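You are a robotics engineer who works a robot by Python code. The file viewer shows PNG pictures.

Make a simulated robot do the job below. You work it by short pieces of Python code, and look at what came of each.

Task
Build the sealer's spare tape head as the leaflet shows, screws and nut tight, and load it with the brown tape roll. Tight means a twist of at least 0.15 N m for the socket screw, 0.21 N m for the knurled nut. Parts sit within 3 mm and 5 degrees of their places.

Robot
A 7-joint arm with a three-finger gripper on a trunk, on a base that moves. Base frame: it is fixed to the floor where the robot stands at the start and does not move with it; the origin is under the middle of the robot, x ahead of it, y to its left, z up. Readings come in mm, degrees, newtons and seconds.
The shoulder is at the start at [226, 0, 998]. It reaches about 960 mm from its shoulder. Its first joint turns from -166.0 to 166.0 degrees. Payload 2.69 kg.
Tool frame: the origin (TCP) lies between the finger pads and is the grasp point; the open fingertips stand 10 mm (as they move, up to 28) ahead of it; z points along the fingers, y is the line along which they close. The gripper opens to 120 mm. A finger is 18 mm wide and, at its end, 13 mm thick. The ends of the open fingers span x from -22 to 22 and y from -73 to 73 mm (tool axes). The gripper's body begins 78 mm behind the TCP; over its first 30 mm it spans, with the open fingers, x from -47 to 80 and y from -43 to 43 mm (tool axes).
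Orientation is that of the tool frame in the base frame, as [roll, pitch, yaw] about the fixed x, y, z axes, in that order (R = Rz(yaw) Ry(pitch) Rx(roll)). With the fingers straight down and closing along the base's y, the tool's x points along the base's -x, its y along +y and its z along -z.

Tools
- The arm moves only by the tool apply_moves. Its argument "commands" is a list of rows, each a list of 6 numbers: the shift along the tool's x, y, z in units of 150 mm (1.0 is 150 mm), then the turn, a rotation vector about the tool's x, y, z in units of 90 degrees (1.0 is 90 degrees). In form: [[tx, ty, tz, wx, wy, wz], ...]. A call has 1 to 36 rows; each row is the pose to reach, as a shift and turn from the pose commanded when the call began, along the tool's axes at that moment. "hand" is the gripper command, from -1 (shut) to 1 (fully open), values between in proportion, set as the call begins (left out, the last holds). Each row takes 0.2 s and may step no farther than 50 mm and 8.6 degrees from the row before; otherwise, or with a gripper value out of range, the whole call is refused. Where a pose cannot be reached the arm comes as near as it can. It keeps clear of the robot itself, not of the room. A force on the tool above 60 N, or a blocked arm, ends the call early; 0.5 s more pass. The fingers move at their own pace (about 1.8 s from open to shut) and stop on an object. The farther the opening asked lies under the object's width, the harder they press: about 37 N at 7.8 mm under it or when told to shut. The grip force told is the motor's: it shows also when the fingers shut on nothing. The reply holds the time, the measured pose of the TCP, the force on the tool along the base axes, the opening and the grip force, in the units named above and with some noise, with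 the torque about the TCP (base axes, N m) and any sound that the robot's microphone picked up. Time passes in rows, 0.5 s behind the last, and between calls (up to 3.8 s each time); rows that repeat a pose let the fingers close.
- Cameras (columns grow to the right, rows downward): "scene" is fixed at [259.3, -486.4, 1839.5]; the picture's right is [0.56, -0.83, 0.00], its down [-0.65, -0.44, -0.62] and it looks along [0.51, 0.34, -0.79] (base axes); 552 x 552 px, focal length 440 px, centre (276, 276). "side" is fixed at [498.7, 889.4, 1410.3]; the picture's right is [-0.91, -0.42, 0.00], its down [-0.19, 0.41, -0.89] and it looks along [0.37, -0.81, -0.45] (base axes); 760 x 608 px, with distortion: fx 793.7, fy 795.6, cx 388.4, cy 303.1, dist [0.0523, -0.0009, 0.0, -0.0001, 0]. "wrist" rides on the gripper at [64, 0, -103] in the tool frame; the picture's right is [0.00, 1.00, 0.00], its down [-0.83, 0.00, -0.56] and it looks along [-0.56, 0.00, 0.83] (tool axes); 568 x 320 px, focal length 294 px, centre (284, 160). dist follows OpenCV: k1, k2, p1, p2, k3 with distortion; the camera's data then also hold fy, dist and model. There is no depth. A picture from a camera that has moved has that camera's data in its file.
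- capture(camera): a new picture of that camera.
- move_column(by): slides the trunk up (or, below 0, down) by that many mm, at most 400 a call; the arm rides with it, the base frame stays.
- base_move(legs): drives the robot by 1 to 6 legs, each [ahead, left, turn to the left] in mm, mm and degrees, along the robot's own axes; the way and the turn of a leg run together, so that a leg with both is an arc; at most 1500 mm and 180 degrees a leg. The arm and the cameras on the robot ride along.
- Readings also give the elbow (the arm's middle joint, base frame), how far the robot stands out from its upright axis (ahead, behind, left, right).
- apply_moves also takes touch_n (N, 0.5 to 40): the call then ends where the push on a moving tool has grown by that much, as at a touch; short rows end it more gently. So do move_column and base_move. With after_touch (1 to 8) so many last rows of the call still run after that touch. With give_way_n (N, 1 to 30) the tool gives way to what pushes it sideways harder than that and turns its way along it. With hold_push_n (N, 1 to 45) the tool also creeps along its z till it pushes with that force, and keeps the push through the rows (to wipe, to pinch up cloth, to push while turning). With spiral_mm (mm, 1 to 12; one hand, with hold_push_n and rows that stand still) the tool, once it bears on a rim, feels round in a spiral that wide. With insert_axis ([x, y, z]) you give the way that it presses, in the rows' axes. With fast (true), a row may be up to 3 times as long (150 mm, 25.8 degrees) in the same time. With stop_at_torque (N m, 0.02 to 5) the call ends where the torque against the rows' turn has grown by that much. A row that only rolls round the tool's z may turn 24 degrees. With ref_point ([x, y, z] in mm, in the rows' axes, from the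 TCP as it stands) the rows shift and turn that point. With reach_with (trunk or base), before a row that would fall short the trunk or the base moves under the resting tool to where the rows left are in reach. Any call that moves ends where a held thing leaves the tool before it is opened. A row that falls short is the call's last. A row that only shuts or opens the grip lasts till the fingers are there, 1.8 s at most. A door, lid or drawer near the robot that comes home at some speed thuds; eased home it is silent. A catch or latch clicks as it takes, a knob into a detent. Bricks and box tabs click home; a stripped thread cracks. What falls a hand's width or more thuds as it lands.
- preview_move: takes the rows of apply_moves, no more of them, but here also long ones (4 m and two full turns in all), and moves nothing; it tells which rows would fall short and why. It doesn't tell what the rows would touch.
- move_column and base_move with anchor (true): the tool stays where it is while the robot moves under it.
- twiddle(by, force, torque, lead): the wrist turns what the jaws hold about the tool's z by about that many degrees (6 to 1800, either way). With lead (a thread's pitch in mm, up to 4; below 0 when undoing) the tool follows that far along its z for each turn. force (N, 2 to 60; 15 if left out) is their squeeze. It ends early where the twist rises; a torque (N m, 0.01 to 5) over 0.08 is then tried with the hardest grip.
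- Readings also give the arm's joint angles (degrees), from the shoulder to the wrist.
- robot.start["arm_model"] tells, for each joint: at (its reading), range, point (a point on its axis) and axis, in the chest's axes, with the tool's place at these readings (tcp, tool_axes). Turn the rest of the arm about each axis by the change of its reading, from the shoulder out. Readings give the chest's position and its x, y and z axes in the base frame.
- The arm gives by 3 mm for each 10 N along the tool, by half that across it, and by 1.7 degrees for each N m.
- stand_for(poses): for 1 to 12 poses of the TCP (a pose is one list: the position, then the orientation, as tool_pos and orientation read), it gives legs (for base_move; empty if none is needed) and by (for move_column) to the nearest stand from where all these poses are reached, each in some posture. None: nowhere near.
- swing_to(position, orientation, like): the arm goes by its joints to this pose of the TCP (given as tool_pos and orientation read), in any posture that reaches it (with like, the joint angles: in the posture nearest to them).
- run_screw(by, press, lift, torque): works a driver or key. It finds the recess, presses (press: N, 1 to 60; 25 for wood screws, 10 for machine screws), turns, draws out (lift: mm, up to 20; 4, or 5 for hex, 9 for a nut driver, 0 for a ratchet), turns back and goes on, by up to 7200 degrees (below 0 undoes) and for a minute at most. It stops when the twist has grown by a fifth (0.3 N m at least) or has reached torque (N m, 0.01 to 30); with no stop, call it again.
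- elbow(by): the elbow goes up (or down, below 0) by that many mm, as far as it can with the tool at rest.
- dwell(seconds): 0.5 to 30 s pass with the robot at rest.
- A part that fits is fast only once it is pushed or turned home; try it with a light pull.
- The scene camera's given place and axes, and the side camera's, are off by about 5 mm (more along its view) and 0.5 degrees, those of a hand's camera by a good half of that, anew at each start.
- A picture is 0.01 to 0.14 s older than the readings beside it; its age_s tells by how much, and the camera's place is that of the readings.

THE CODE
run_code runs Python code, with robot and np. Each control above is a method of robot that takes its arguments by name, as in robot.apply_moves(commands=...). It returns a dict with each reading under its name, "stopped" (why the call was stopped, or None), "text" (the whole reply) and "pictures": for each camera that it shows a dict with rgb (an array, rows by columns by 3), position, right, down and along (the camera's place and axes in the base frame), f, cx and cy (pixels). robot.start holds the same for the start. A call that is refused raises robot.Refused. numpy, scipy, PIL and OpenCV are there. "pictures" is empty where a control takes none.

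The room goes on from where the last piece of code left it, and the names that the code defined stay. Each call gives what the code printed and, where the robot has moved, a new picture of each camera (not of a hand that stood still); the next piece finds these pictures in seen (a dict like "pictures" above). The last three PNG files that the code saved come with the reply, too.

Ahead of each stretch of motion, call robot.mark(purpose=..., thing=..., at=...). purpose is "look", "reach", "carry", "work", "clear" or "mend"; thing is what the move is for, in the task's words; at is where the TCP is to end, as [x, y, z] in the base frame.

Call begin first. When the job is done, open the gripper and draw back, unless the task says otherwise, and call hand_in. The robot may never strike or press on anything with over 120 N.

Request:
begin()

```text
The code runs in /workdir/runs/start0.
time_s: 0.0
tool_pos: [550.3, -164.4, 999.1]
orientation: [179.9, 0.0, 179.9]
contact_force: [-0.5, -0.3, 0.4]
wrist_torque: [-0.02, -0.02, 0.03]
grip_width: 120.1
grip_force: 0.1
joint angles: [84.9, 98.2, -56.0, 117.4, 114.9, -115.2, 40.6]
elbow: [287.2, -352.5, 1068.0]
trunk travel left (down, up): [-575.0, 38.0]
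robot x, y, heading: [-0.7, -2.0, -0.2]
stands out: [601.0, 306.0, 306.0, 418.0]
chest position: [126.0, 0.4, 999.2]
chest axes: [[1.0, 0.0, 0.0], [0.0, 1.0, 0.0], [0.0, 0.0, 1.0]]
at 0 s; pictures: scene, wrist, side
```

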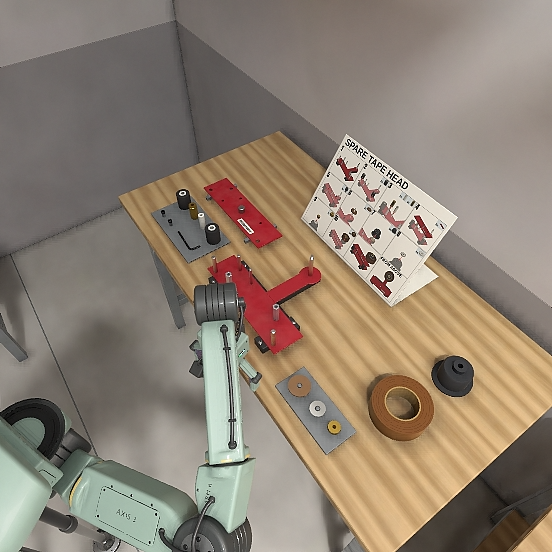

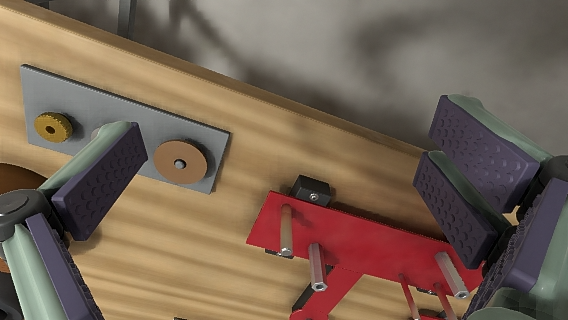

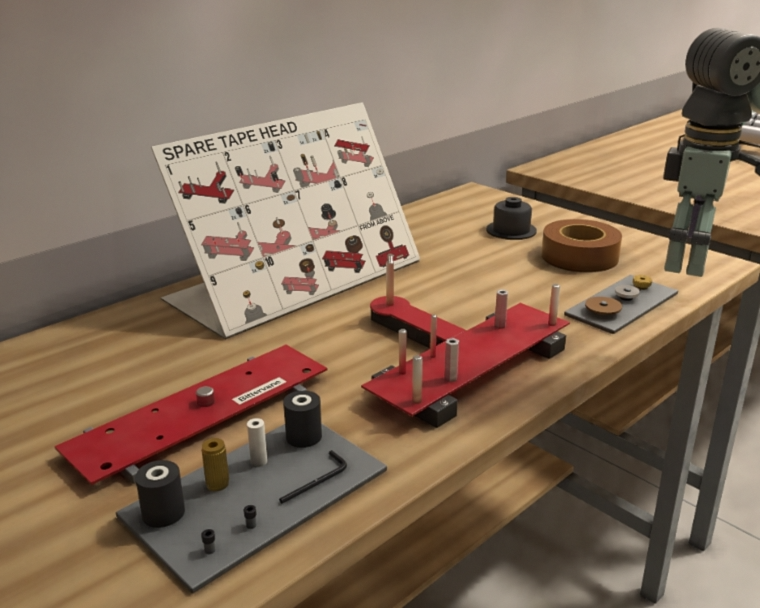

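```python
from PIL import Image
import cv2, os
print(robot.start.keys())
print(robot.start['arm_model'])
P=robot.start['pictures']
for k,v in P.items():
    print(k,{a:(b if a!='rgb' else b.shape) for a,b in v.items()})
def crop(pic,box,s,name):
    im=Image.fromarray(pic['rgb'] if isinstance(pic,dict) else pic).crop(box)
    im=im.resize((int(im.width*s),int(im.height*s)),Image.LANCZOS); im.save(name); return im
crop(P['side'],(140,90,440,350),4,'a.png')
crop(P['scene'],(290,125,470,315),6,'b.png')
print(os.getcwd(), os.listdir('.'))
```

```text
dict_keys(['stopped', 'text', 'time_s', 'tool_pos', 'orientation', 'contact_force', 'wrist_torque', 'grip_width', 'grip_force', 'joint angles', 'elbow', 'trunk travel left (down, up)', 'robot x, y, heading', 'stands out', 'chest position', 'chest axes', 'pictures', 'arm_model'])
{'at': [84.93, 98.17, -56.0, 117.44, 114.9, -115.16, 40.64], 'range': [[-164.0, 164.0], [-66.0, 124.0], [-147.0, 147.0], [2.0, 147.0], [-164.0, 164.0], [-115.0, 115.0], [-172.0, 172.0]], 'point': [[100.0, 0.0, 100.0], [100.0, 0.0, 0.0], [109.4, -106.5, 15.4], [160.4, -349.6, 70.7], [255.5, -310.0, 133.2], [423.5, -165.7, 237.4], [423.5, -165.7, 167.4]], 'axis': [[0.0, 0.0, -1.0], [-0.9961, -0.0883, 0.0], [0.0874, -0.986, 0.1422], [-0.5675, 0.068, 0.8206], [0.6863, 0.5897, 0.4258], [0.6516, -0.7586, 0.0003], [0.0006, 0.0002, -1.0]], 'slides': [False, False, False, False, False, False, False], 'tcp': [423.6, -165.6, 2.0], 'tool_axes': [[-1.0, -0.0003, -0.0006], [-0.0003, 1.0, 0.0002], [0.0006, 0.0002, -1.0]]}
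scene {'position': array([ 259.3, -486.4, 1839.5]), 'right': array([ 0.5569, -0.8306,  0.    ]), 'down': array([-0.6527, -0.4376, -0.6184]), 'along': array([ 0.5137,  0.3444, -0.7858]), 'f': 440.3, 'cx': 276.0, 'cy': 276.0, 'age_s': 0.104, 'rgb': (552, 552, 3)}
wrist {'position': array([ 485.6, -165.2, 1103.3]), 'right': array([-4.2e-03,  1.0e+00, -7.0e-04]), 'down': array([0.8315, 0.004 , 0.5556]), 'along': array([ 0.5556,  0.0017, -0.8315]), 'f': 294.0, 'cx': 284.0, 'cy': 160.0, 'age_s': 0.105, 'rgb': (320, 568, 3)}
side {'position': array([ 498.7,  889.4, 1410.3]), 'right': array([-0.9079, -0.4192,  0.    ]), 'down': array([-0.1888,  0.409 , -0.8928]), 'along': array([ 0.3742, -0.8106, -0.4504]), 'f': 793.7, 'cx': 388.4, 'cy': 303.1, 'fy': 795.6, 'dist': array([ 0.0523, -0.0009,  0.    , -0.0001,  0.    ]), 'model': 'radial', 'age_s': 0.081, 'rgb': (608, 760, 3)}
/workdir/runs/start0 ['now.json', '.link', '.new', 'a.png', '.mark', '.shown', 'printed.txt', 'pics', 'b.png']
at 0 s; pictures: a.png, b.png
```

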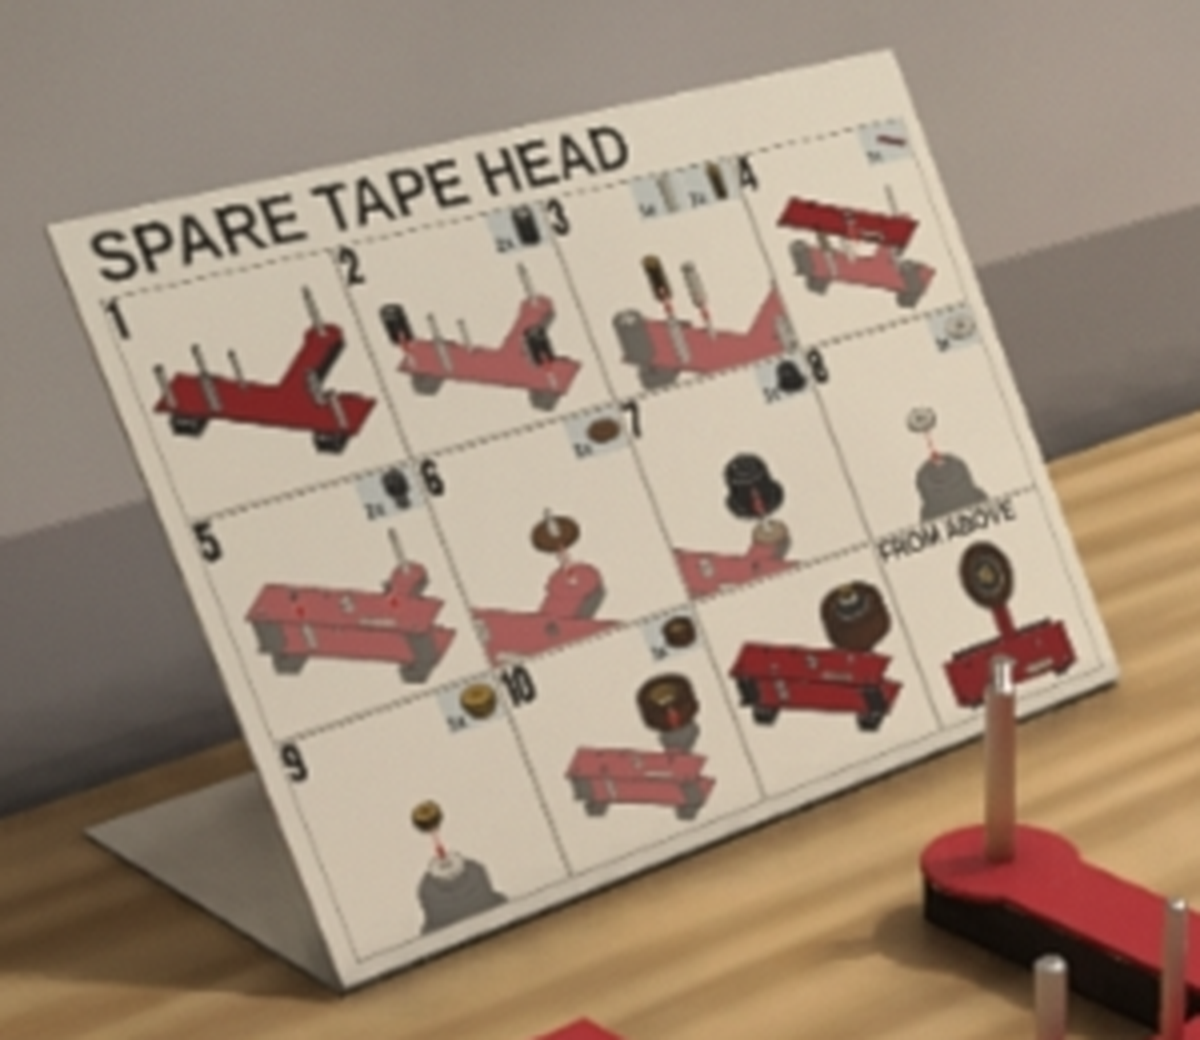

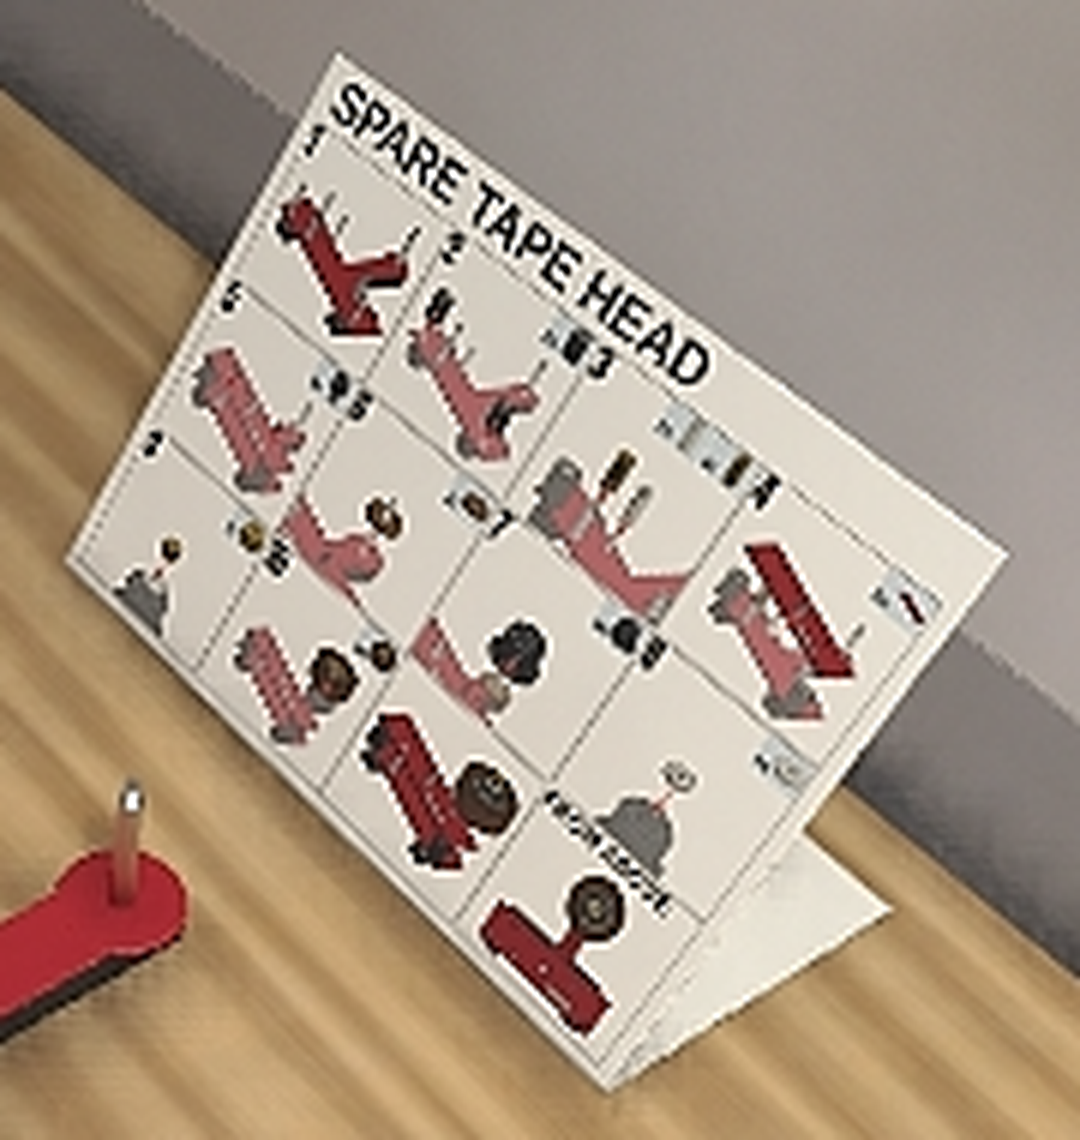

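```python
def cap(c,n=1):
    ims=[]
    for i in range(n):
        r=robot.capture(camera=c); p=r['pictures'][c]; ims.append(p['rgb'].astype(float))
    p=dict(p); p['rgb']=np.clip(np.mean(ims,0)+0.5,0,255).astype(np.uint8); return p
S0=cap('side',8); C0=cap('scene',8); W0=cap('wrist',4)
print(robot.capture(camera='side')['text'])
crop(S0,(40,330,400,600),4,'a.png')
crop(S0,(345,240,585,440),6,'b.png')
crop(S0,(470,180,700,345),6,'c.png')
```

```text
taken
at 0 s; pictures: a.png, b.png, c.png
```

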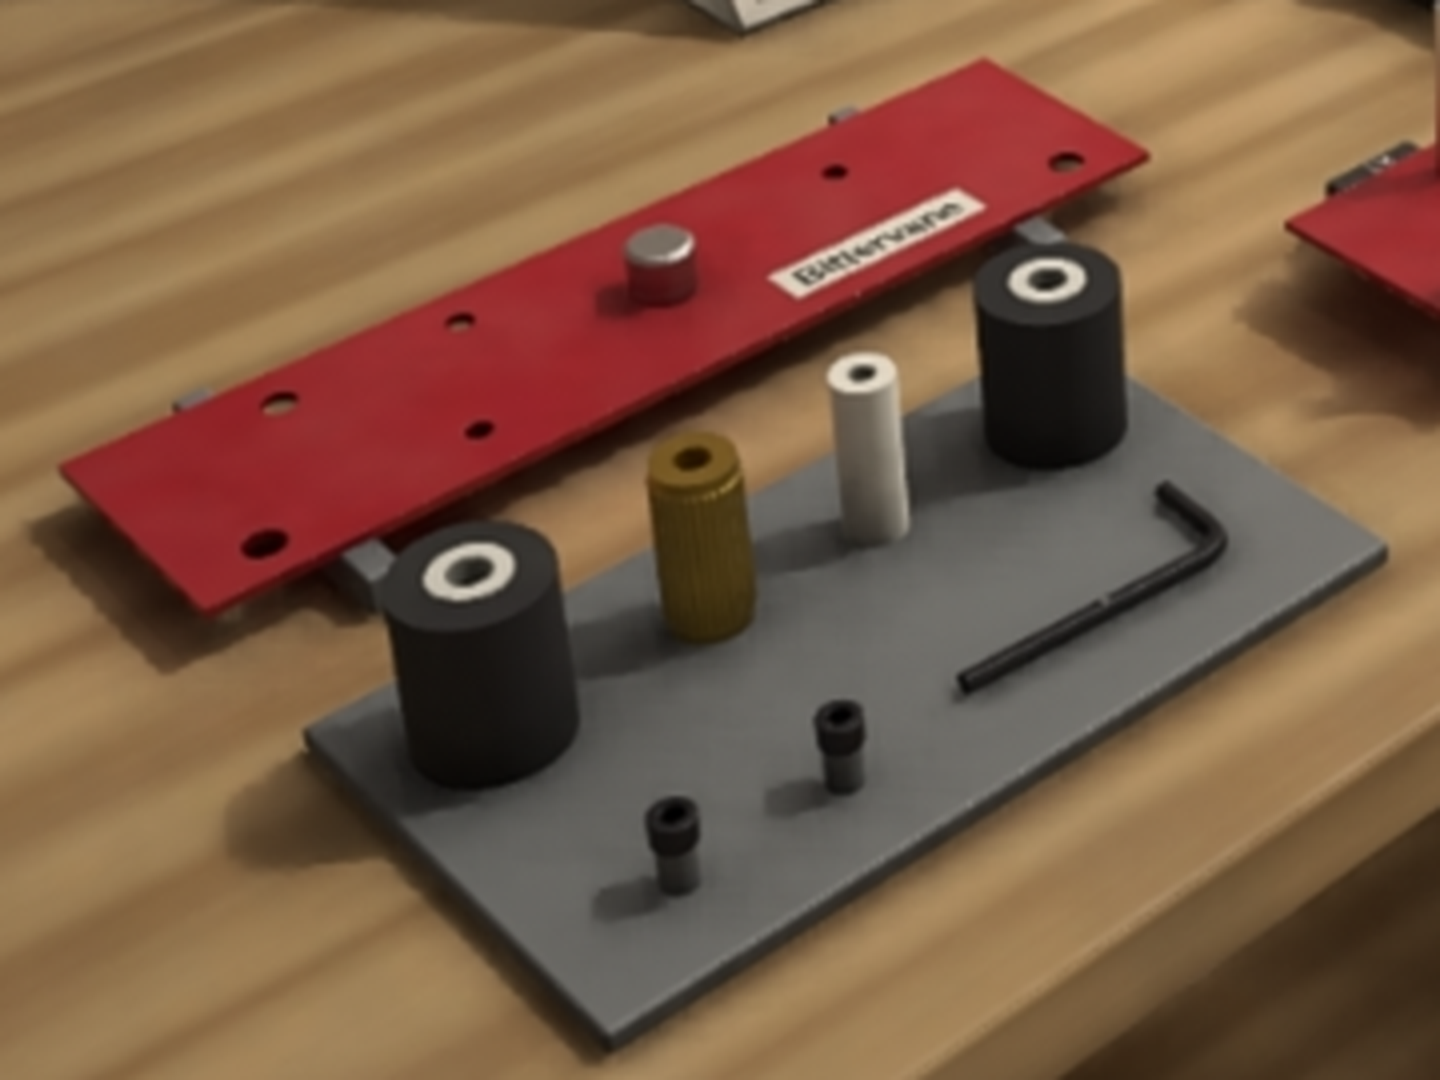

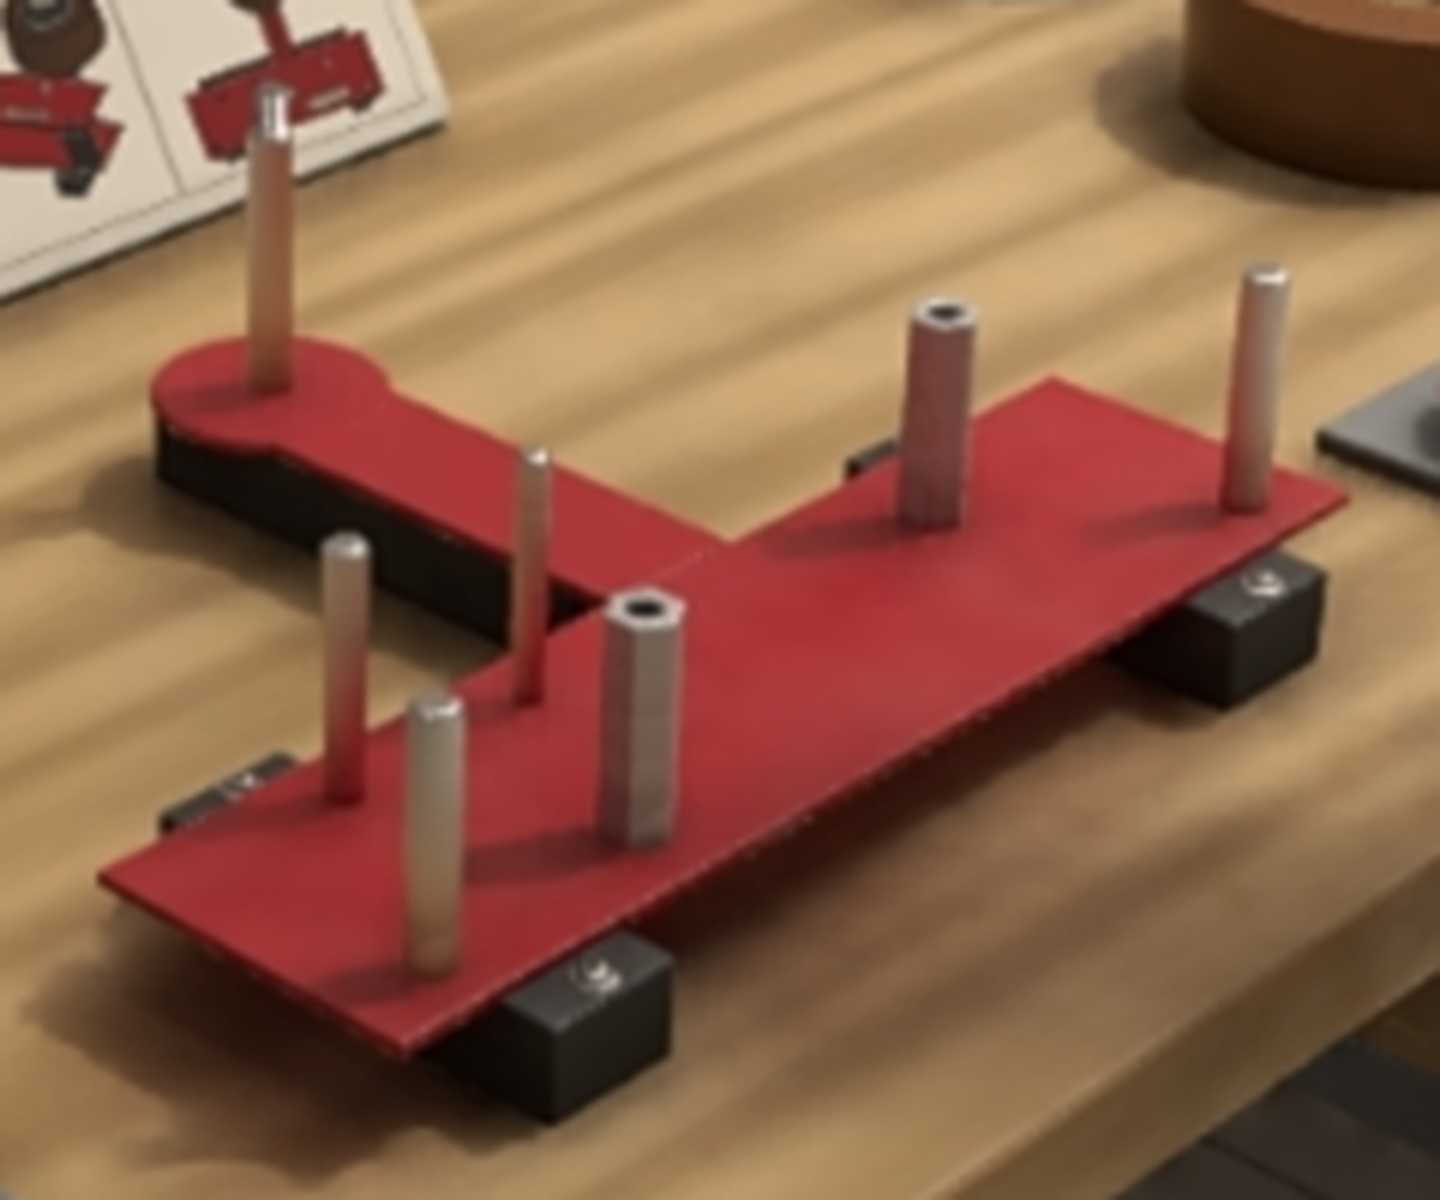

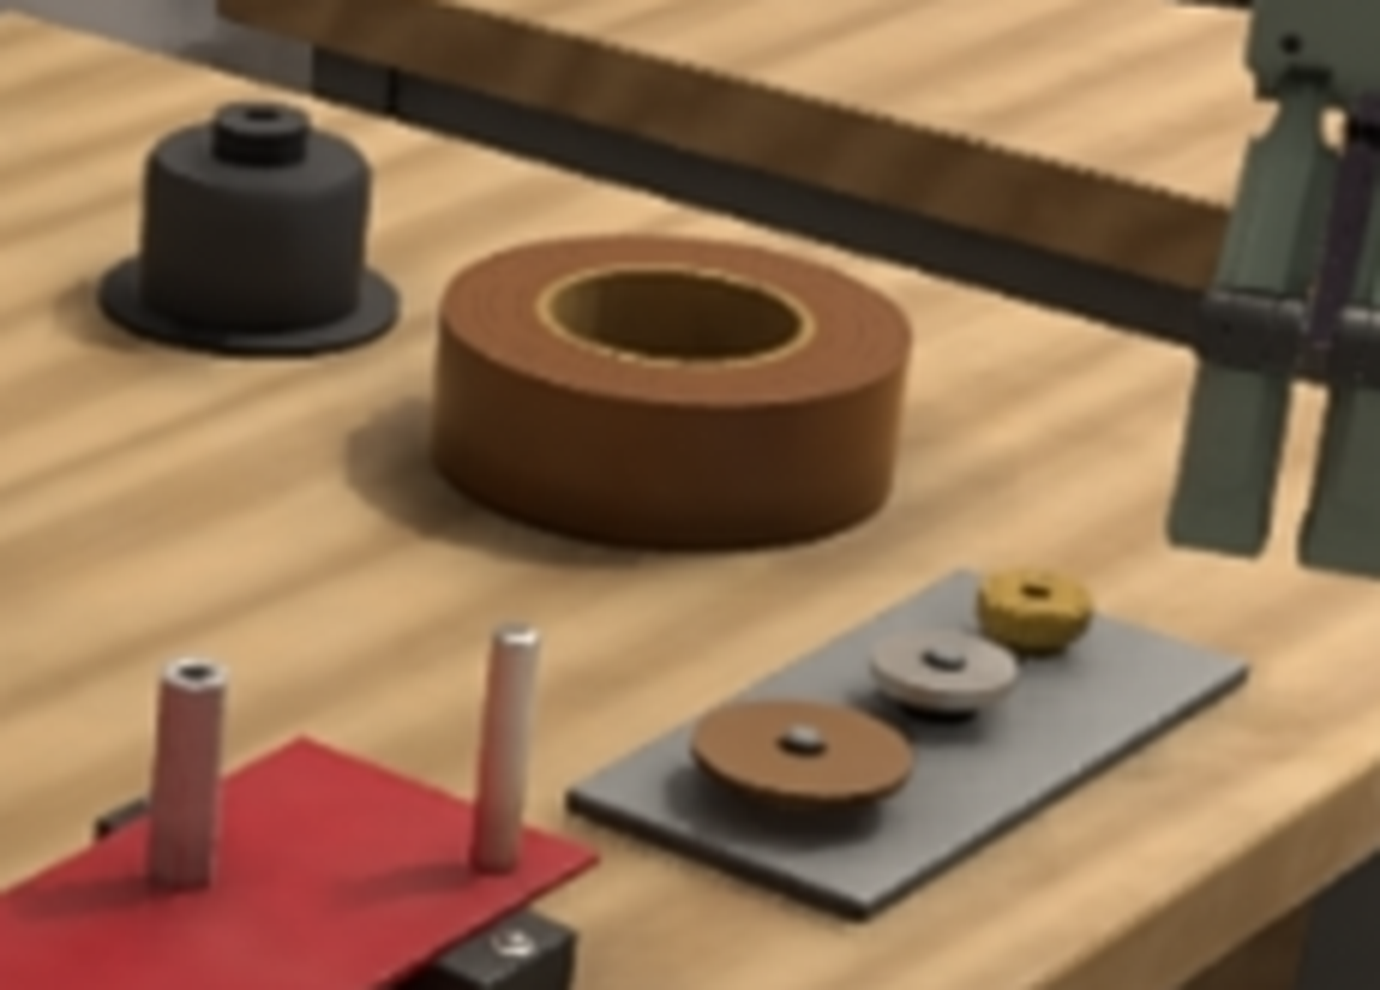

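```python
crop(C0,(140,165,335,365),7,'a.png')
crop(C0,(265,340,490,465),6,'b.png')
src=np.float32([[140+49/4,90+224/4],[140+891/4,90+50/4],[140+1118/4,90+680/4],[140+343/4,90+988/4]])-0.5
H=cv2.getPerspectiveTransform(src,np.float32([[0,0],[1500,0],[1500,1200],[0,1200]]))
Image.fromarray(cv2.warpPerspective(S0['rgb'],H,(1500,1200),flags=cv2.INTER_LANCZOS4)).save('c.png')
```

```text
at 0 s; pictures: a.png, b.png, c.png
```

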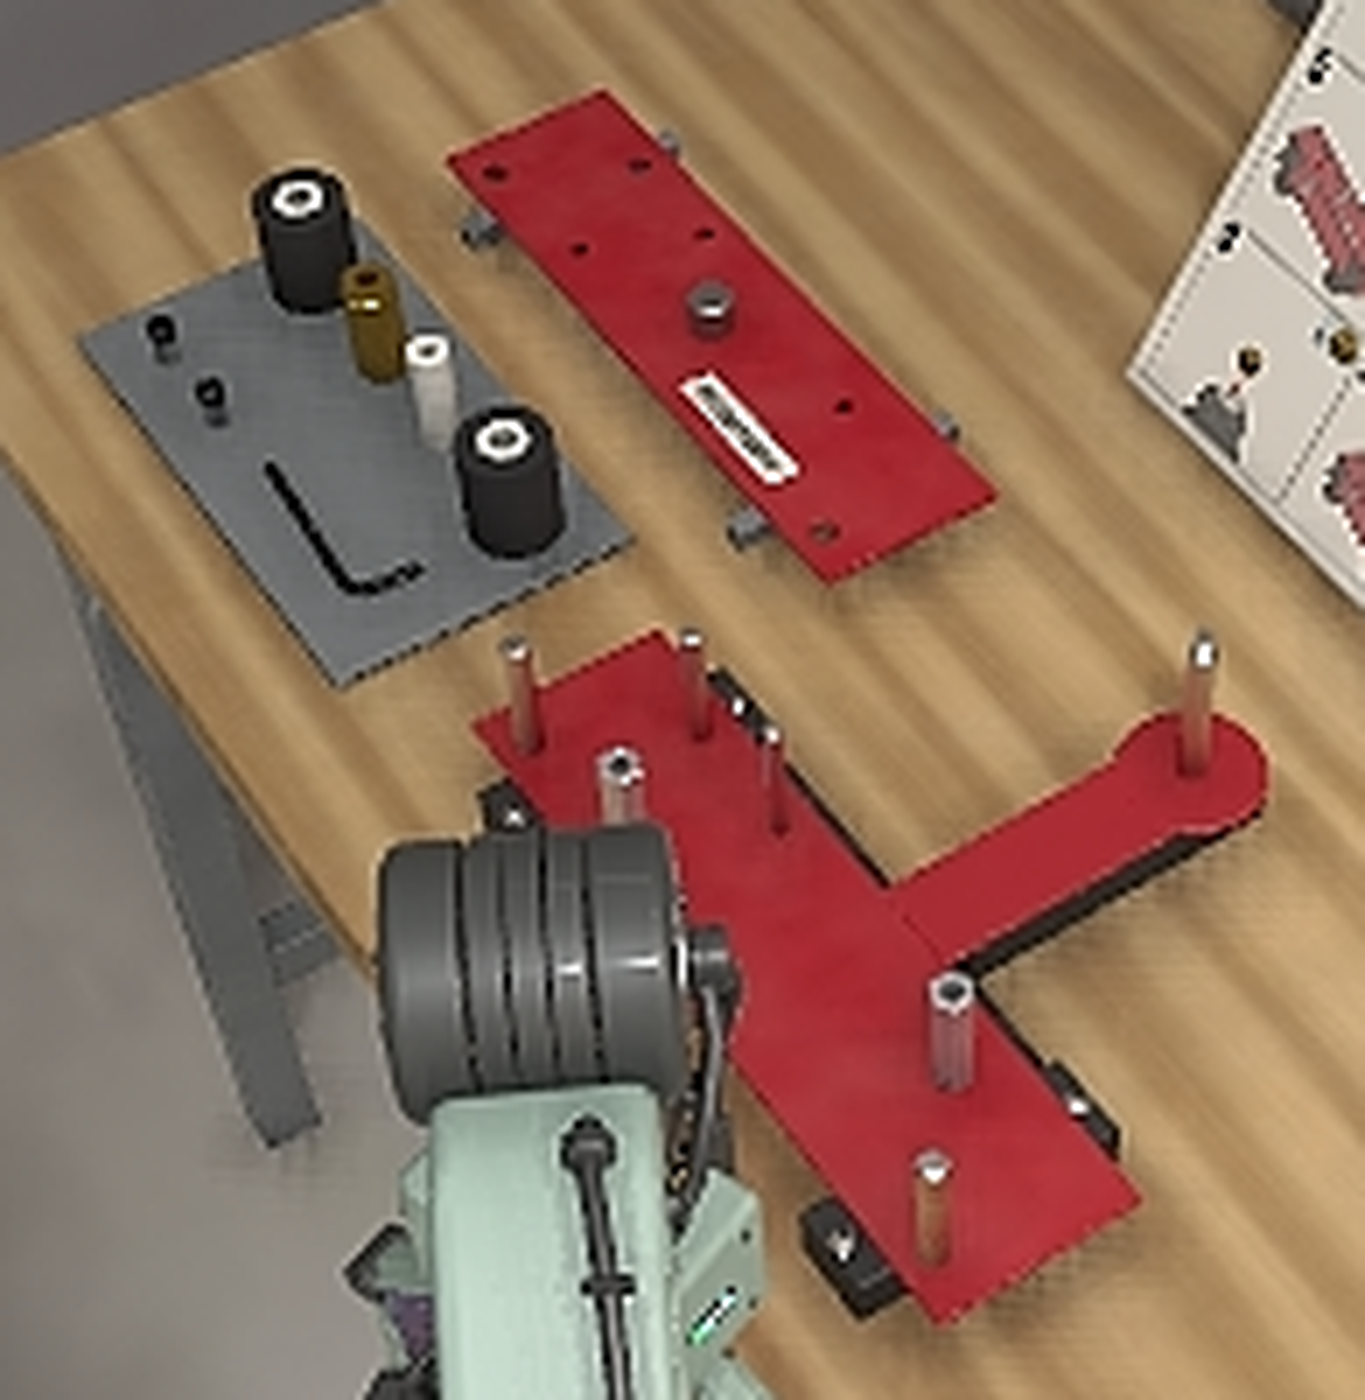

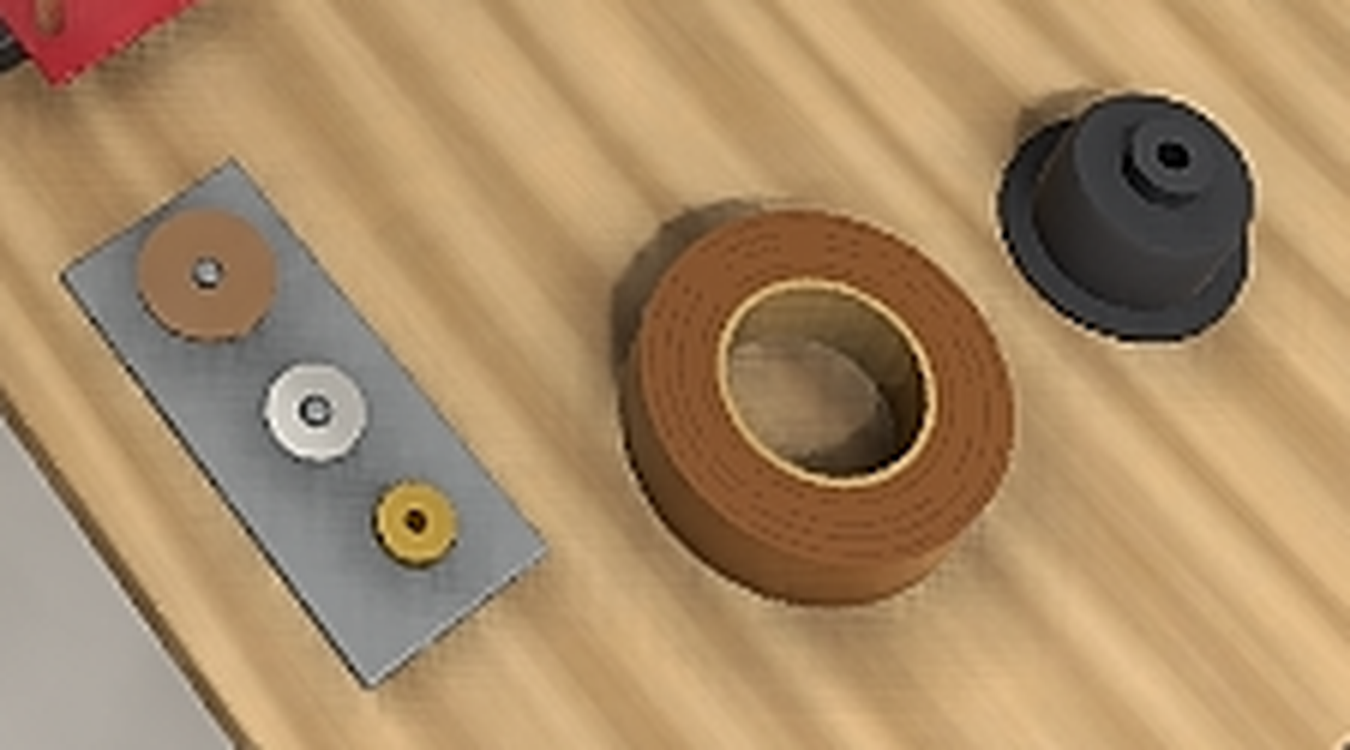

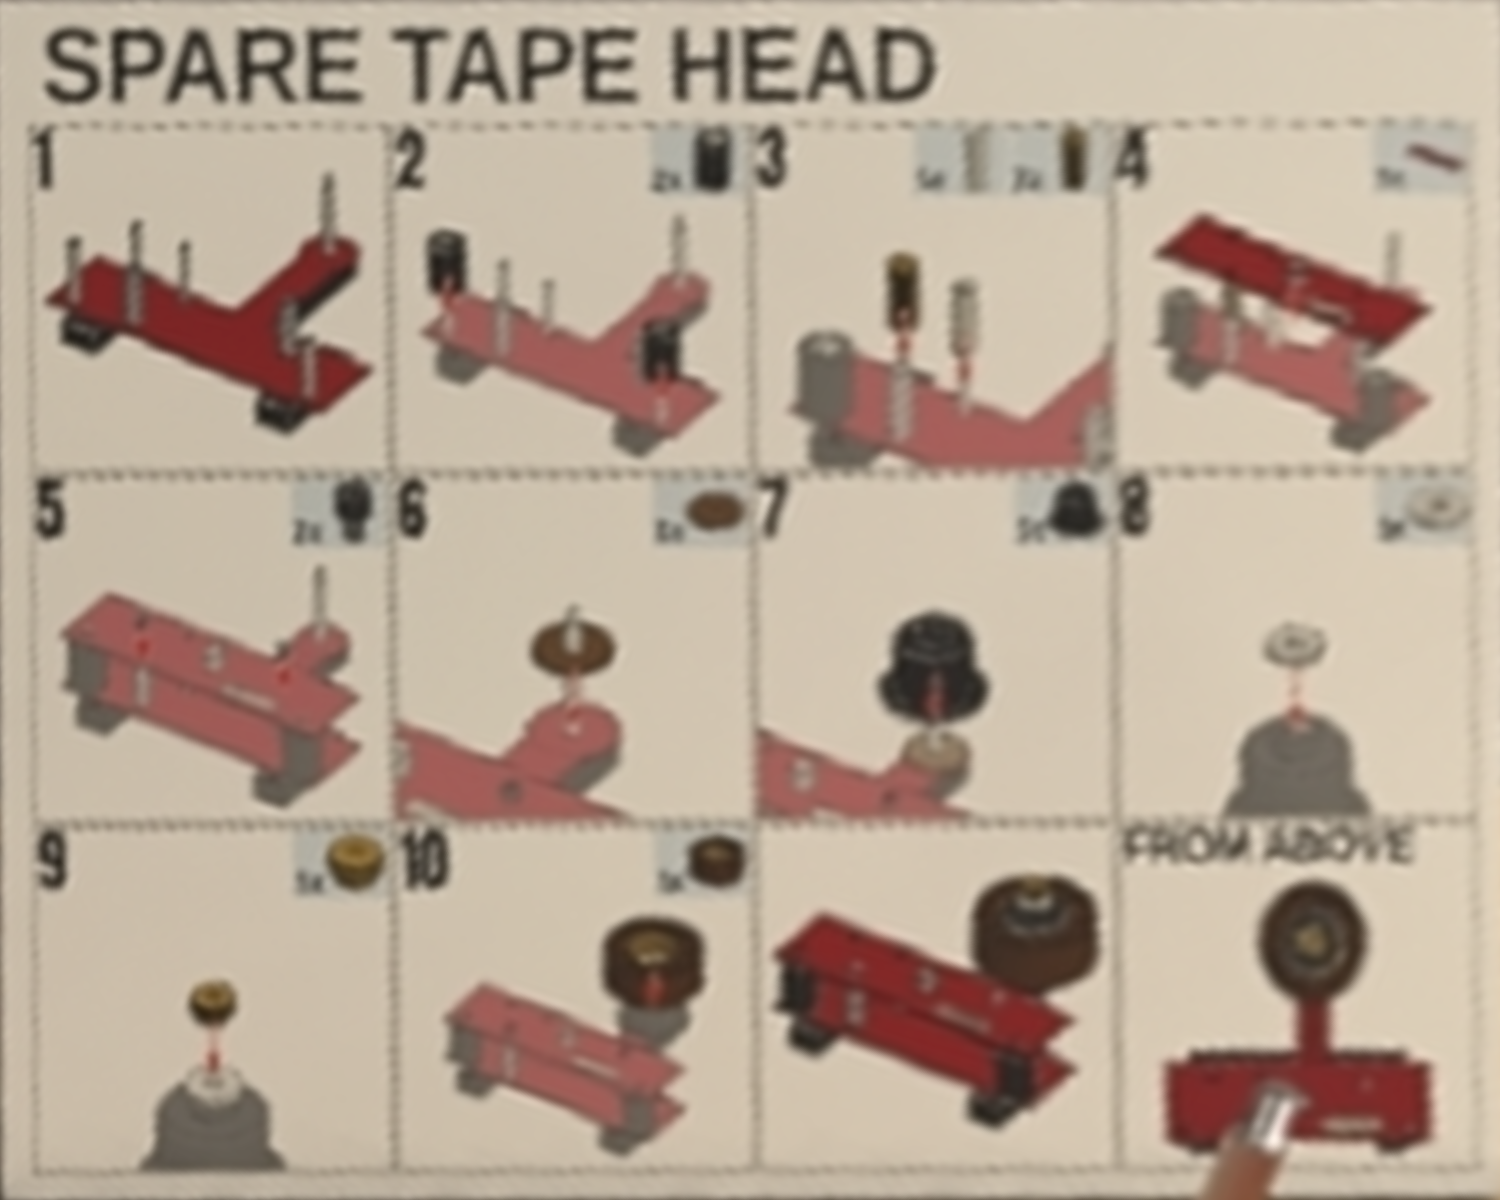

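```python
from scipy.spatial.transform import Rotation as Rot
from scipy.optimize import least_squares
np.set_printoptions(precision=2,suppress=True,linewidth=160)
def camR(c):
    R=np.array([c['right'],c['down'],c['along']],float).T
    U,_,Vt=np.linalg.svd(R); return U@Vt
def proj(c,X):
    X=np.atleast_2d(np.array(X,float)); q=(X-c['position'])@camR(c)
    x=q[:,0]/q[:,2]; y=q[:,1]/q[:,2]
    if 'dist' in c:
        k1,k2,p1,p2,k3=c['dist']; r2=x*x+y*y; s=1+k1*r2+k2*r2**2+k3*r2**3
        x,y=x*s+2*p1*x*y+p2*(r2+2*x*x), y*s+p1*(r2+2*y*y)+2*p2*x*y
    o=np.stack([c['cx']+c['f']*x,c['cy']+c.get('fy',c['f'])*y],1)
    return o[0] if len(o)==1 else o
def ray(c,uv):
    x=(uv[0]-c['cx'])/c['f']; y=(uv[1]-c['cy'])/c.get('fy',c['f'])
    if 'dist' in c:
        K=np.eye(3); x,y=cv2.undistortPoints(np.array([[[x,y]]],float),K,np.array(c['dist'],float))[0,0]
    d=camR(c)@np.array([x,y,1.]); return d/np.linalg.norm(d)
def onz(c,uv,z):
    d=ray(c,uv); return c['position']+d*(z-c['position'][2])/d[2]
def tri(obs):
    A=np.zeros((3,3)); b=np.zeros(3)
    for c,uv in obs:
        d=ray(c,uv); M=np.eye(3)-np.outer(d,d); A+=M; b+=M@c['position']
    X=np.linalg.solve(A,b); return X,[proj(c,X)-np.array(uv) for c,uv in obs]
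# pixel coordinates: continuous, corner origin
sa=lambda x,y:(40+x/4,330+y/4); sb=lambda x,y:(345+x/6,240+y/6); sc=lambda x,y:(470+x/6,180+y/6)
ca=lambda x,y:(140+x/7,165+y/7); cb=lambda x,y:(265+x/6,340+y/6)
pts={
'rollA':(sa(469,571),ca(298,197)),'brass':(sa(692,458),ca(366,277)),'white':(sa(862,372),ca(428,350)),'rollB':(sa(1047,279),ca(503,439)),
'scr1':(sa(673,812),ca(161,327)),'scr2':(sa(840,714),ca(210,391)),
'tray1':(sa(611,1037),ca(78,341)),'tray2':(sa(1388,545),ca(340,686)),
'pl1':(sa(205,608),ca(446,159)),'pl2':(sa(59,467),ca(604,89)),'pl3':(sa(985,57),ca(998,493)),'pl4':(sa(1151,153),ca(831,583)),
'hA':(sa(264,543),ca(495,174)),'hBr':(sa(279,403),ca(639,165)),'hW':(sa(460,321),ca(705,234)),'hS1':(sa(479,430),ca(580,249)),'hS2':(sa(834,172),ca(844,406)),'hB':(sa(1066,161),ca(824,531)),
'knob':(sa(660,243),ca(710,298)),
'pinA':(sb(436,703),ca(515,647)),'pinBr':(sb(346,542),ca(691,638)),'pinW':(sb(534,454),ca(771,735)),'st1':(sb(646,607),ca(620,765)),'st2':(sb(945,313),ca(953,991)),'pinB':(sb(1266,272),ca(933,1163)),'spin':(sb(272,90),ca(1204,640)),
'ch1':(sb(403,1048),ca(471,725)),'ch2':(sb(97,877),ca(659,629)),'ch3':(sb(1053,375),ca(1142,1198)),'ch4':(sb(1351,494),ca(942,1325)),
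'disc':(sc(802,750),cb(207,274)),'wash':(sc(944,665),cb(315,411)),'nut':(sc(1036,591),cb(416,521)),'hub':(sc(261,115),cb(1173,155)),'tape':(sc(676,315),cb(827,382)),
't2a':(sc(566,795),cb(233,158)),'t2b':(sc(864,906),cb(60,276)),'t2c':(sc(1250,665),cb(369,688)),
}
X0={}
for k,(a,b) in pts.items():
    X,e=tri([(S0,a),(C0,b)]); X0[k]=X; print(k,X,e)
crop(W0,(0,0,568,320),2.6,'a.png')
```

```text
rollA [1003.66  381.89  873.45] [array([-2.02, -1.86]), array([-0.31,  0.83])]
brass [978.64 318.85 874.6 ] [array([-1.98, -1.82]), array([-0.35,  0.87])]
white [958.2  265.13 874.41] [array([-1.72, -1.56]), array([-0.33,  0.79])]
rollB [933.48 202.14 874.88] [array([-1.58, -1.4 ]), array([-0.34,  0.77])]
scr1 [925.56 404.99 840.13] [array([-2.09, -1.84]), array([-0.36,  0.78])]
scr2 [907.04 357.49 840.28] [array([-1.83, -1.59]), array([-0.35,  0.72])]
tray1 [912.04 452.7  815.67] [array([-2.75, -2.42]), array([-0.47,  0.96])]
tray2 [817.96 207.86 817.64] [array([-2.15, -1.69]), array([-0.54,  0.91])]
pl1 [1102.45  381.66  827.25] [array([-1.45, -1.35]), array([-0.2 ,  0.61])]
pl2 [1188.67  349.62  827.07] [array([-1.33, -1.27]), array([-0.17,  0.6 ])]
pl3 [1063.26   28.53  830.17] [array([-0.85, -0.81]), array([-0.2 ,  0.51])]
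pl4 [977.26  60.03 829.  ] [array([-1.31, -1.17]), array([-0.33,  0.73])]
hA [1106.63  353.7   828.21] [array([-1.32, -1.23]), array([-0.19,  0.57])]
hBr [1151.32  298.81  827.92] [array([-1.41, -1.35]), array([-0.21,  0.66])]
hW [1129.07  241.51  828.33] [array([-1.18, -1.13]), array([-0.2 ,  0.59])]
hS1 [1086.41  284.99  828.26] [array([-1.52, -1.44]), array([-0.25,  0.71])]
hS2 [1069.85  117.75  829.51] [array([-1.06, -1.01]), array([-0.23,  0.59])]
hB [999.86  79.58 830.68] [array([-1.19, -1.08]), array([-0.28,  0.66])]
knob [1079.55  200.23  846.55] [array([-1.03, -0.98]), array([-0.19,  0.53])]
pinA [823.83 102.43 907.54] [array([-1.34, -1.09]), array([-0.36,  0.68])]
pinBr [867.73  47.48 907.38] [array([-0.73, -0.62]), array([-0.2 ,  0.41])]
pinW [845.4   -8.15 907.42] [array([-0.59, -0.49]), array([-0.17,  0.34])]
st1 [803.08  34.83 900.73] [array([-1.54, -1.2 ]), array([-0.45,  0.82])]
st2 [ 787.56 -131.46  900.9 ] [array([-1.14, -0.85]), array([-0.39,  0.7 ])]
pinB [ 718.72 -169.11  909.31] [array([-1.18, -0.8 ]), array([-0.44,  0.72])]
spin [ 966.57 -130.44  927.06] [array([-0.18, -0.17]), array([-0.05,  0.13])]
ch1 [818.64 131.69 842.44] [array([-1.99, -1.56]), array([-0.53,  0.93])]
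ch2 [905.47  99.09 841.64] [array([-1.57, -1.33]), array([-0.4 ,  0.81])]
ch3 [ 781.79 -219.77  844.62] [array([-0.94, -0.67]), array([-0.35,  0.61])]
ch4 [ 696.09 -187.48  844.45] [array([-1.52, -0.96]), array([-0.57,  0.89])]
disc [ 663.64 -282.52  836.38] [array([-1.1 , -0.65]), array([-0.45,  0.7 ])]
wash [ 638.39 -347.83  837.68] [array([-1.04, -0.58]), array([-0.45,  0.7 ])]
nut [ 622.38 -401.76  839.97] [array([-0.74, -0.4 ]), array([-0.33,  0.52])]
hub [ 904.47 -584.08  880.94] [array([-0.01, -0.01]), array([-0.  ,  0.01])]
tape [ 748.89 -508.38  863.43] [array([-0.3, -0.2]), array([-0.14,  0.25])]
t2a [ 719.96 -260.99  821.01] [array([-1.17, -0.75]), array([-0.46,  0.74])]
t2b [ 635.64 -229.96  821.7 ] [array([-1.  , -0.56]), array([-0.39,  0.58])]
t2c [ 564.46 -416.1   822.32] [array([-0.88, -0.43]), array([-0.4,  0.6])]
at 0 s; pictures: a.png
```

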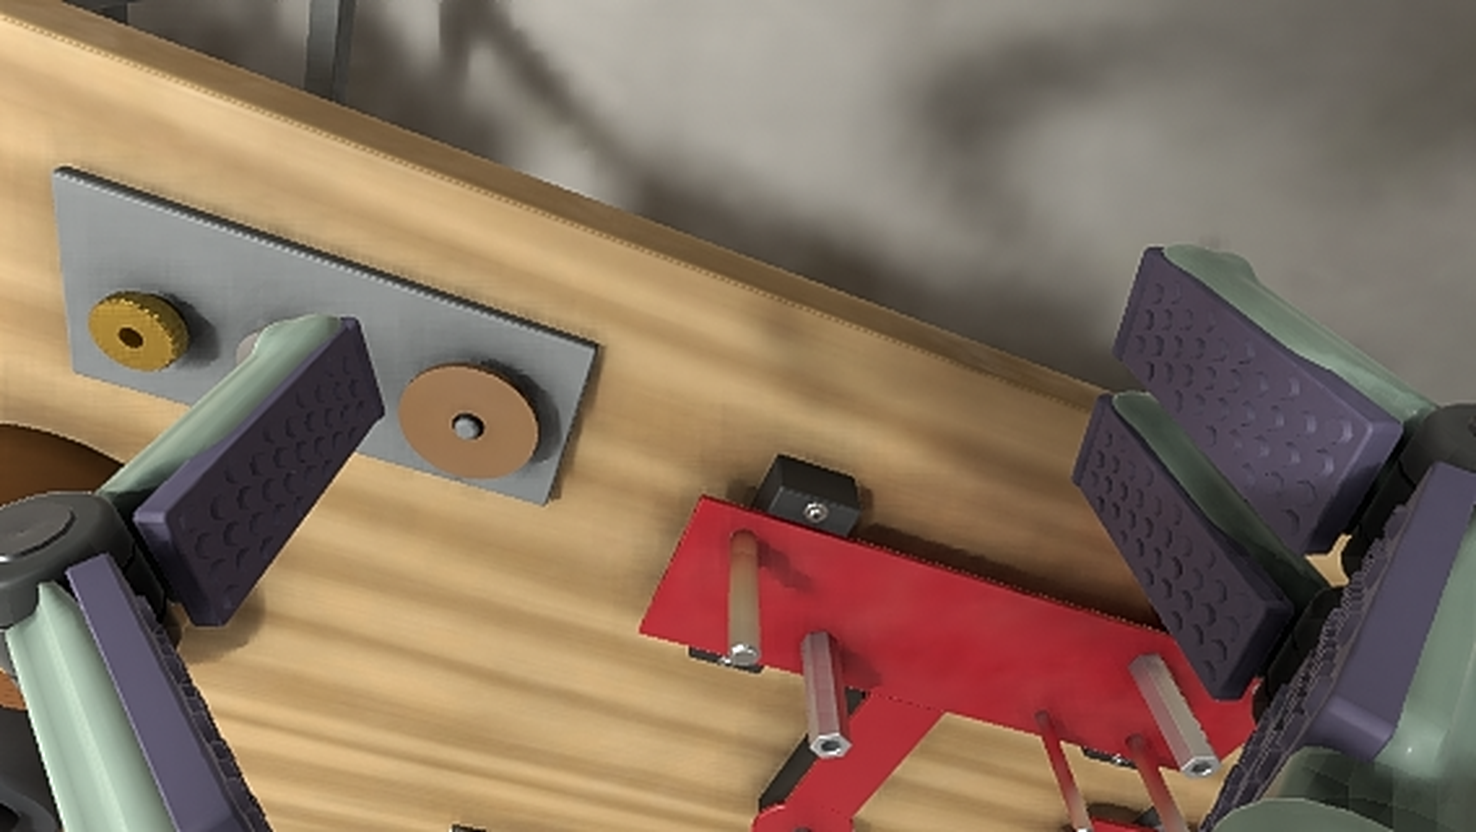

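```python
for i in range(4):
    r=robot.capture(camera='wrist'); p=r['pictures']['wrist']; print(list(r.keys()) if i==0 else '',p['position'],np.round(p['right']*1000,1),np.round(p['along']*1000,1))
wa=lambda x,y:(x/2.6,y/2.6)
OBS=[]
for k,(a,b) in pts.items():
    OBS.append((k,'side',S0,a,0.3)); OBS.append((k,'scene',C0,b,0.3))
for k,uv in {'nut':wa(132,337),'disc':wa(468,424),'t2b':wa(598,346),'ch4':wa(702,495),'ch3':wa(639,631),'pinB':wa(743,656),'st2':wa(831,746),'st1':wa(1201,767),'t2a':wa(544,504),'t2c':wa(53,173)}.items():
    OBS.append((k,'wrist',W0,uv,0.6))
def corr(c,name,d):
    c2=dict(c); R=camR(c)
    c2['position']=c['position']+R@d[:3]
    R2=R@Rot.from_rotvec(np.radians(d[3:6])).as_matrix()
    c2['right'],c2['down'],c2['along']=R2.T
    return c2
LEVEL=[['pl1','pl2','pl3','pl4','hA','hBr','hW','hS1','hS2','hB'],['ch1','ch2','ch3','ch4'],['pinA','pinBr','pinW','pinB'],['st1','st2'],['rollA','rollB','brass','white'],['scr1','scr2'],['t2a','t2b','t2c','tray1','tray2']]
SAME=[('hA','pinA'),('hBr','pinBr'),('hW','pinW'),('hS1','st1'),('hS2','st2'),('hB','pinB')]
CAL={'side':np.zeros(6),'scene':np.zeros(6),'wrist':np.zeros(6)}
def BA(OBS,X0):
    names=sorted({o[0] for o in OBS}); ix={n:i for i,n in enumerate(names)}
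    def unpack(p): return {'side':p[:6],'scene':p[6:12],'wrist':p[12:18]},p[18:].reshape(-1,3)
    def res(p):
        cal,X=unpack(p); r=[]; cache={}
        for k,cn,c,uv,s in OBS:
            if id(c) not in cache: cache[id(c)]=corr(c,cn,cal[cn])
            r+=list((proj(cache[id(c)],X[ix[k]])-uv)/s)
        for cn in ('side','scene'): r+=list(cal[cn]/np.array([3.5,3.5,6,.35,.35,.35]))
        r+=list(cal['wrist']/np.array([2,2,3,.2,.2,.2]))
        for g in LEVEL:
            z=np.array([X[ix[n],2] for n in g if n in ix]); r+=list((z-z.mean())/0.2)
        for i in range(6):
            for j in range(i):
                a,b=SAME[i],SAME[j]
                r.append((np.linalg.norm(X[ix[a[0]],:2]-X[ix[b[0]],:2])-np.linalg.norm(X[ix[a[1]],:2]-X[ix[b[1]],:2]))/0.4)
        return np.array(r)
    p0=np.concatenate([CAL['side'],CAL['scene'],CAL['wrist'],np.array([X0[n] for n in names]).ravel()])
    s=least_squares(res,p0,loss='soft_l1',f_scale=2)
    cal,X=unpack(s.x); return cal,{n:X[ix[n]] for n in names},s
CAL,X1,s=BA(OBS,X0)
print(CAL,s.cost)
d=X1['pinA']-X1['pinB']; ang=np.degrees(np.arctan2(d[0],d[1])); print('ang',ang)
d=X1['hA']-X1['hB']; print('plate ang',np.degrees(np.arctan2(d[0],d[1])))
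U=np.array([np.sin(np.radians(ang)),np.cos(np.radians(ang)),0]); V=np.array([U[1],-U[0],0])
for k,x in X1.items(): print(k,x,'uv %.1f %.1f'%(x@U,x@V))
Cc=corr(C0,'scene',CAL['scene']); Sc=corr(S0,'side',CAL['side'])
for uv in [(119,196),(279,130),(375,552),(240,372)]:
    x=onz(Cc,uv,815); print('table',x,x@U,x@V)
for a,b in [((140+49/4,90+224/4),(290+337/6,125+52/6)),((140+891/4,90+50/4),(290+1008/6,125+553/6)),((140+1118/4,90+680/4),(290+608/6,125+1092/6)),((140+343/4,90+988/4),(290+66/6,125+562/6))]:
    x,e=tri([(Sc,a),(Cc,b)]); print('leaflet',x,x@U,x@V)
```

```text
['stopped', 'text', 'taken', 'pictures'] [ 485.6 -165.2 1103.3] [  -4.2 1000.    -0.7] [ 555.6    1.7 -831.5]
 [ 485.6 -165.2 1103.3] [  -4.2 1000.    -0.7] [ 555.6    1.7 -831.5]
 [ 485.6 -165.2 1103.3] [  -4.2 1000.    -0.7] [ 555.6    1.7 -831.5]
 [ 485.6 -165.2 1103.3] [  -4.2 1000.    -0.7] [ 555.6    1.7 -831.5]
{'side': array([-1.44, -1.33,  4.53,  0.1 ,  0.03,  0.21]), 'scene': array([-1.9 , -4.23, -2.17, -0.04, -0.3 , -0.23]), 'wrist': array([-0.57, -1.53,  0.79,  0.03,  0.04, -0.06])} 24.66512030866418
ang 20.805193431765233
plate ang 20.858095164105634
brass [972.09 323.89 883.01] uv 648.0 793.7
ch1 [815.31 137.81 849.3 ] uv 418.4 713.2
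ch2 [901.13 105.76 849.27] uv 418.9 804.8
ch3 [ 780.44 -213.18  849.35] uv 77.9 805.3
ch4 [ 694.82 -180.68  849.27] uv 77.9 713.7
disc [ 663.37 -276.54  840.73] uv -22.9 718.3
hA [1098.58  358.    838.34] uv 724.9 899.8
hB [995.02  86.19 838.34] uv 434.0 899.5
hBr [1142.37  303.74  838.25] uv 689.7 960.0
hS1 [1078.35  290.29  838.26] uv 654.4 904.9
hS2 [1063.37  124.47  838.31] uv 494.1 949.8
hW [1120.78  247.47  838.32] uv 629.4 959.8
hub [ 903.04 -576.23  886.31] uv -217.9 1048.8
knob [1072.6   206.32  855.83] uv 573.8 929.4
nut [ 622.61 -395.85  843.62] uv -148.9 722.6
pinA [820.9  108.97 913.86] uv 393.4 728.7
pinB [ 717.59 -162.92  913.85] uv 102.6 728.7
pinBr [864.74  54.69 913.91] uv 358.3 788.9
pinW [843.12  -1.5  913.81] uv 298.1 788.7
pl1 [1093.57  386.19  838.29] uv 749.4 885.1
pl2 [1178.41  354.41  838.28] uv 749.9 975.7
pl3 [1057.76   35.34  838.31] uv 408.7 976.2
pl4 [971.59  67.83 838.17] uv 408.5 884.1
rollA [996.   386.64 882.97] uv 715.2 793.7
rollB [928.24 208.44 882.95] uv 524.5 793.7
scr1 [919.47 409.42 850.01] uv 709.3 714.1
scr2 [901.59 362.56 849.99] uv 659.2 714.0
spin [ 963.33 -123.02  933.46] uv 227.2 944.2
st1 [800.65  41.22 906.27] uv 322.9 733.8
st2 [ 785.78 -124.55  906.24] uv 162.7 778.8
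t2a [ 719.13 -255.14  825.83] uv 16.9 762.9
t2b [ 635.47 -223.43  825.88] uv 16.9 673.4
t2c [ 565.25 -410.71  825.85] uv -183.2 674.3
tape [ 748.62 -501.69  867.79] uv -203.1 878.0
tray1 [905.64 456.43 825.87] uv 748.3 684.5
tray2 [814.23 213.93 825.8 ] uv 489.2 685.2
wash [ 638.36 -341.81  841.64] uv -92.8 718.1
white [952.17 270.98 882.96] uv 591.5 793.8
table [914.08 621.54 815.  ] 905.6867649488947 633.7067025430301
table [1551.76  381.65  815.  ] 907.9395171317191 1315.013182634004
table [ 460.37 -583.72  815.  ] -382.1376497745003 637.6803862599476
table [ 620.2 -126.4  815. ] 102.13094778505851 624.6545899497075
leaflet [1303.52  -21.14 1087.82] 443.2402379754569 1226.0321118645224
leaflet [1151.14 -413.47 1086.46] 22.36290066143289 1222.9435355804158
leaflet [1012.71 -359.85  822.33] 23.321215818421226 1074.4936829619
leaflet [1165.07   34.25  825.14] 445.8368399602814 1076.9391473546218
at 0 s; pictures: none, as the robot has not moved
```

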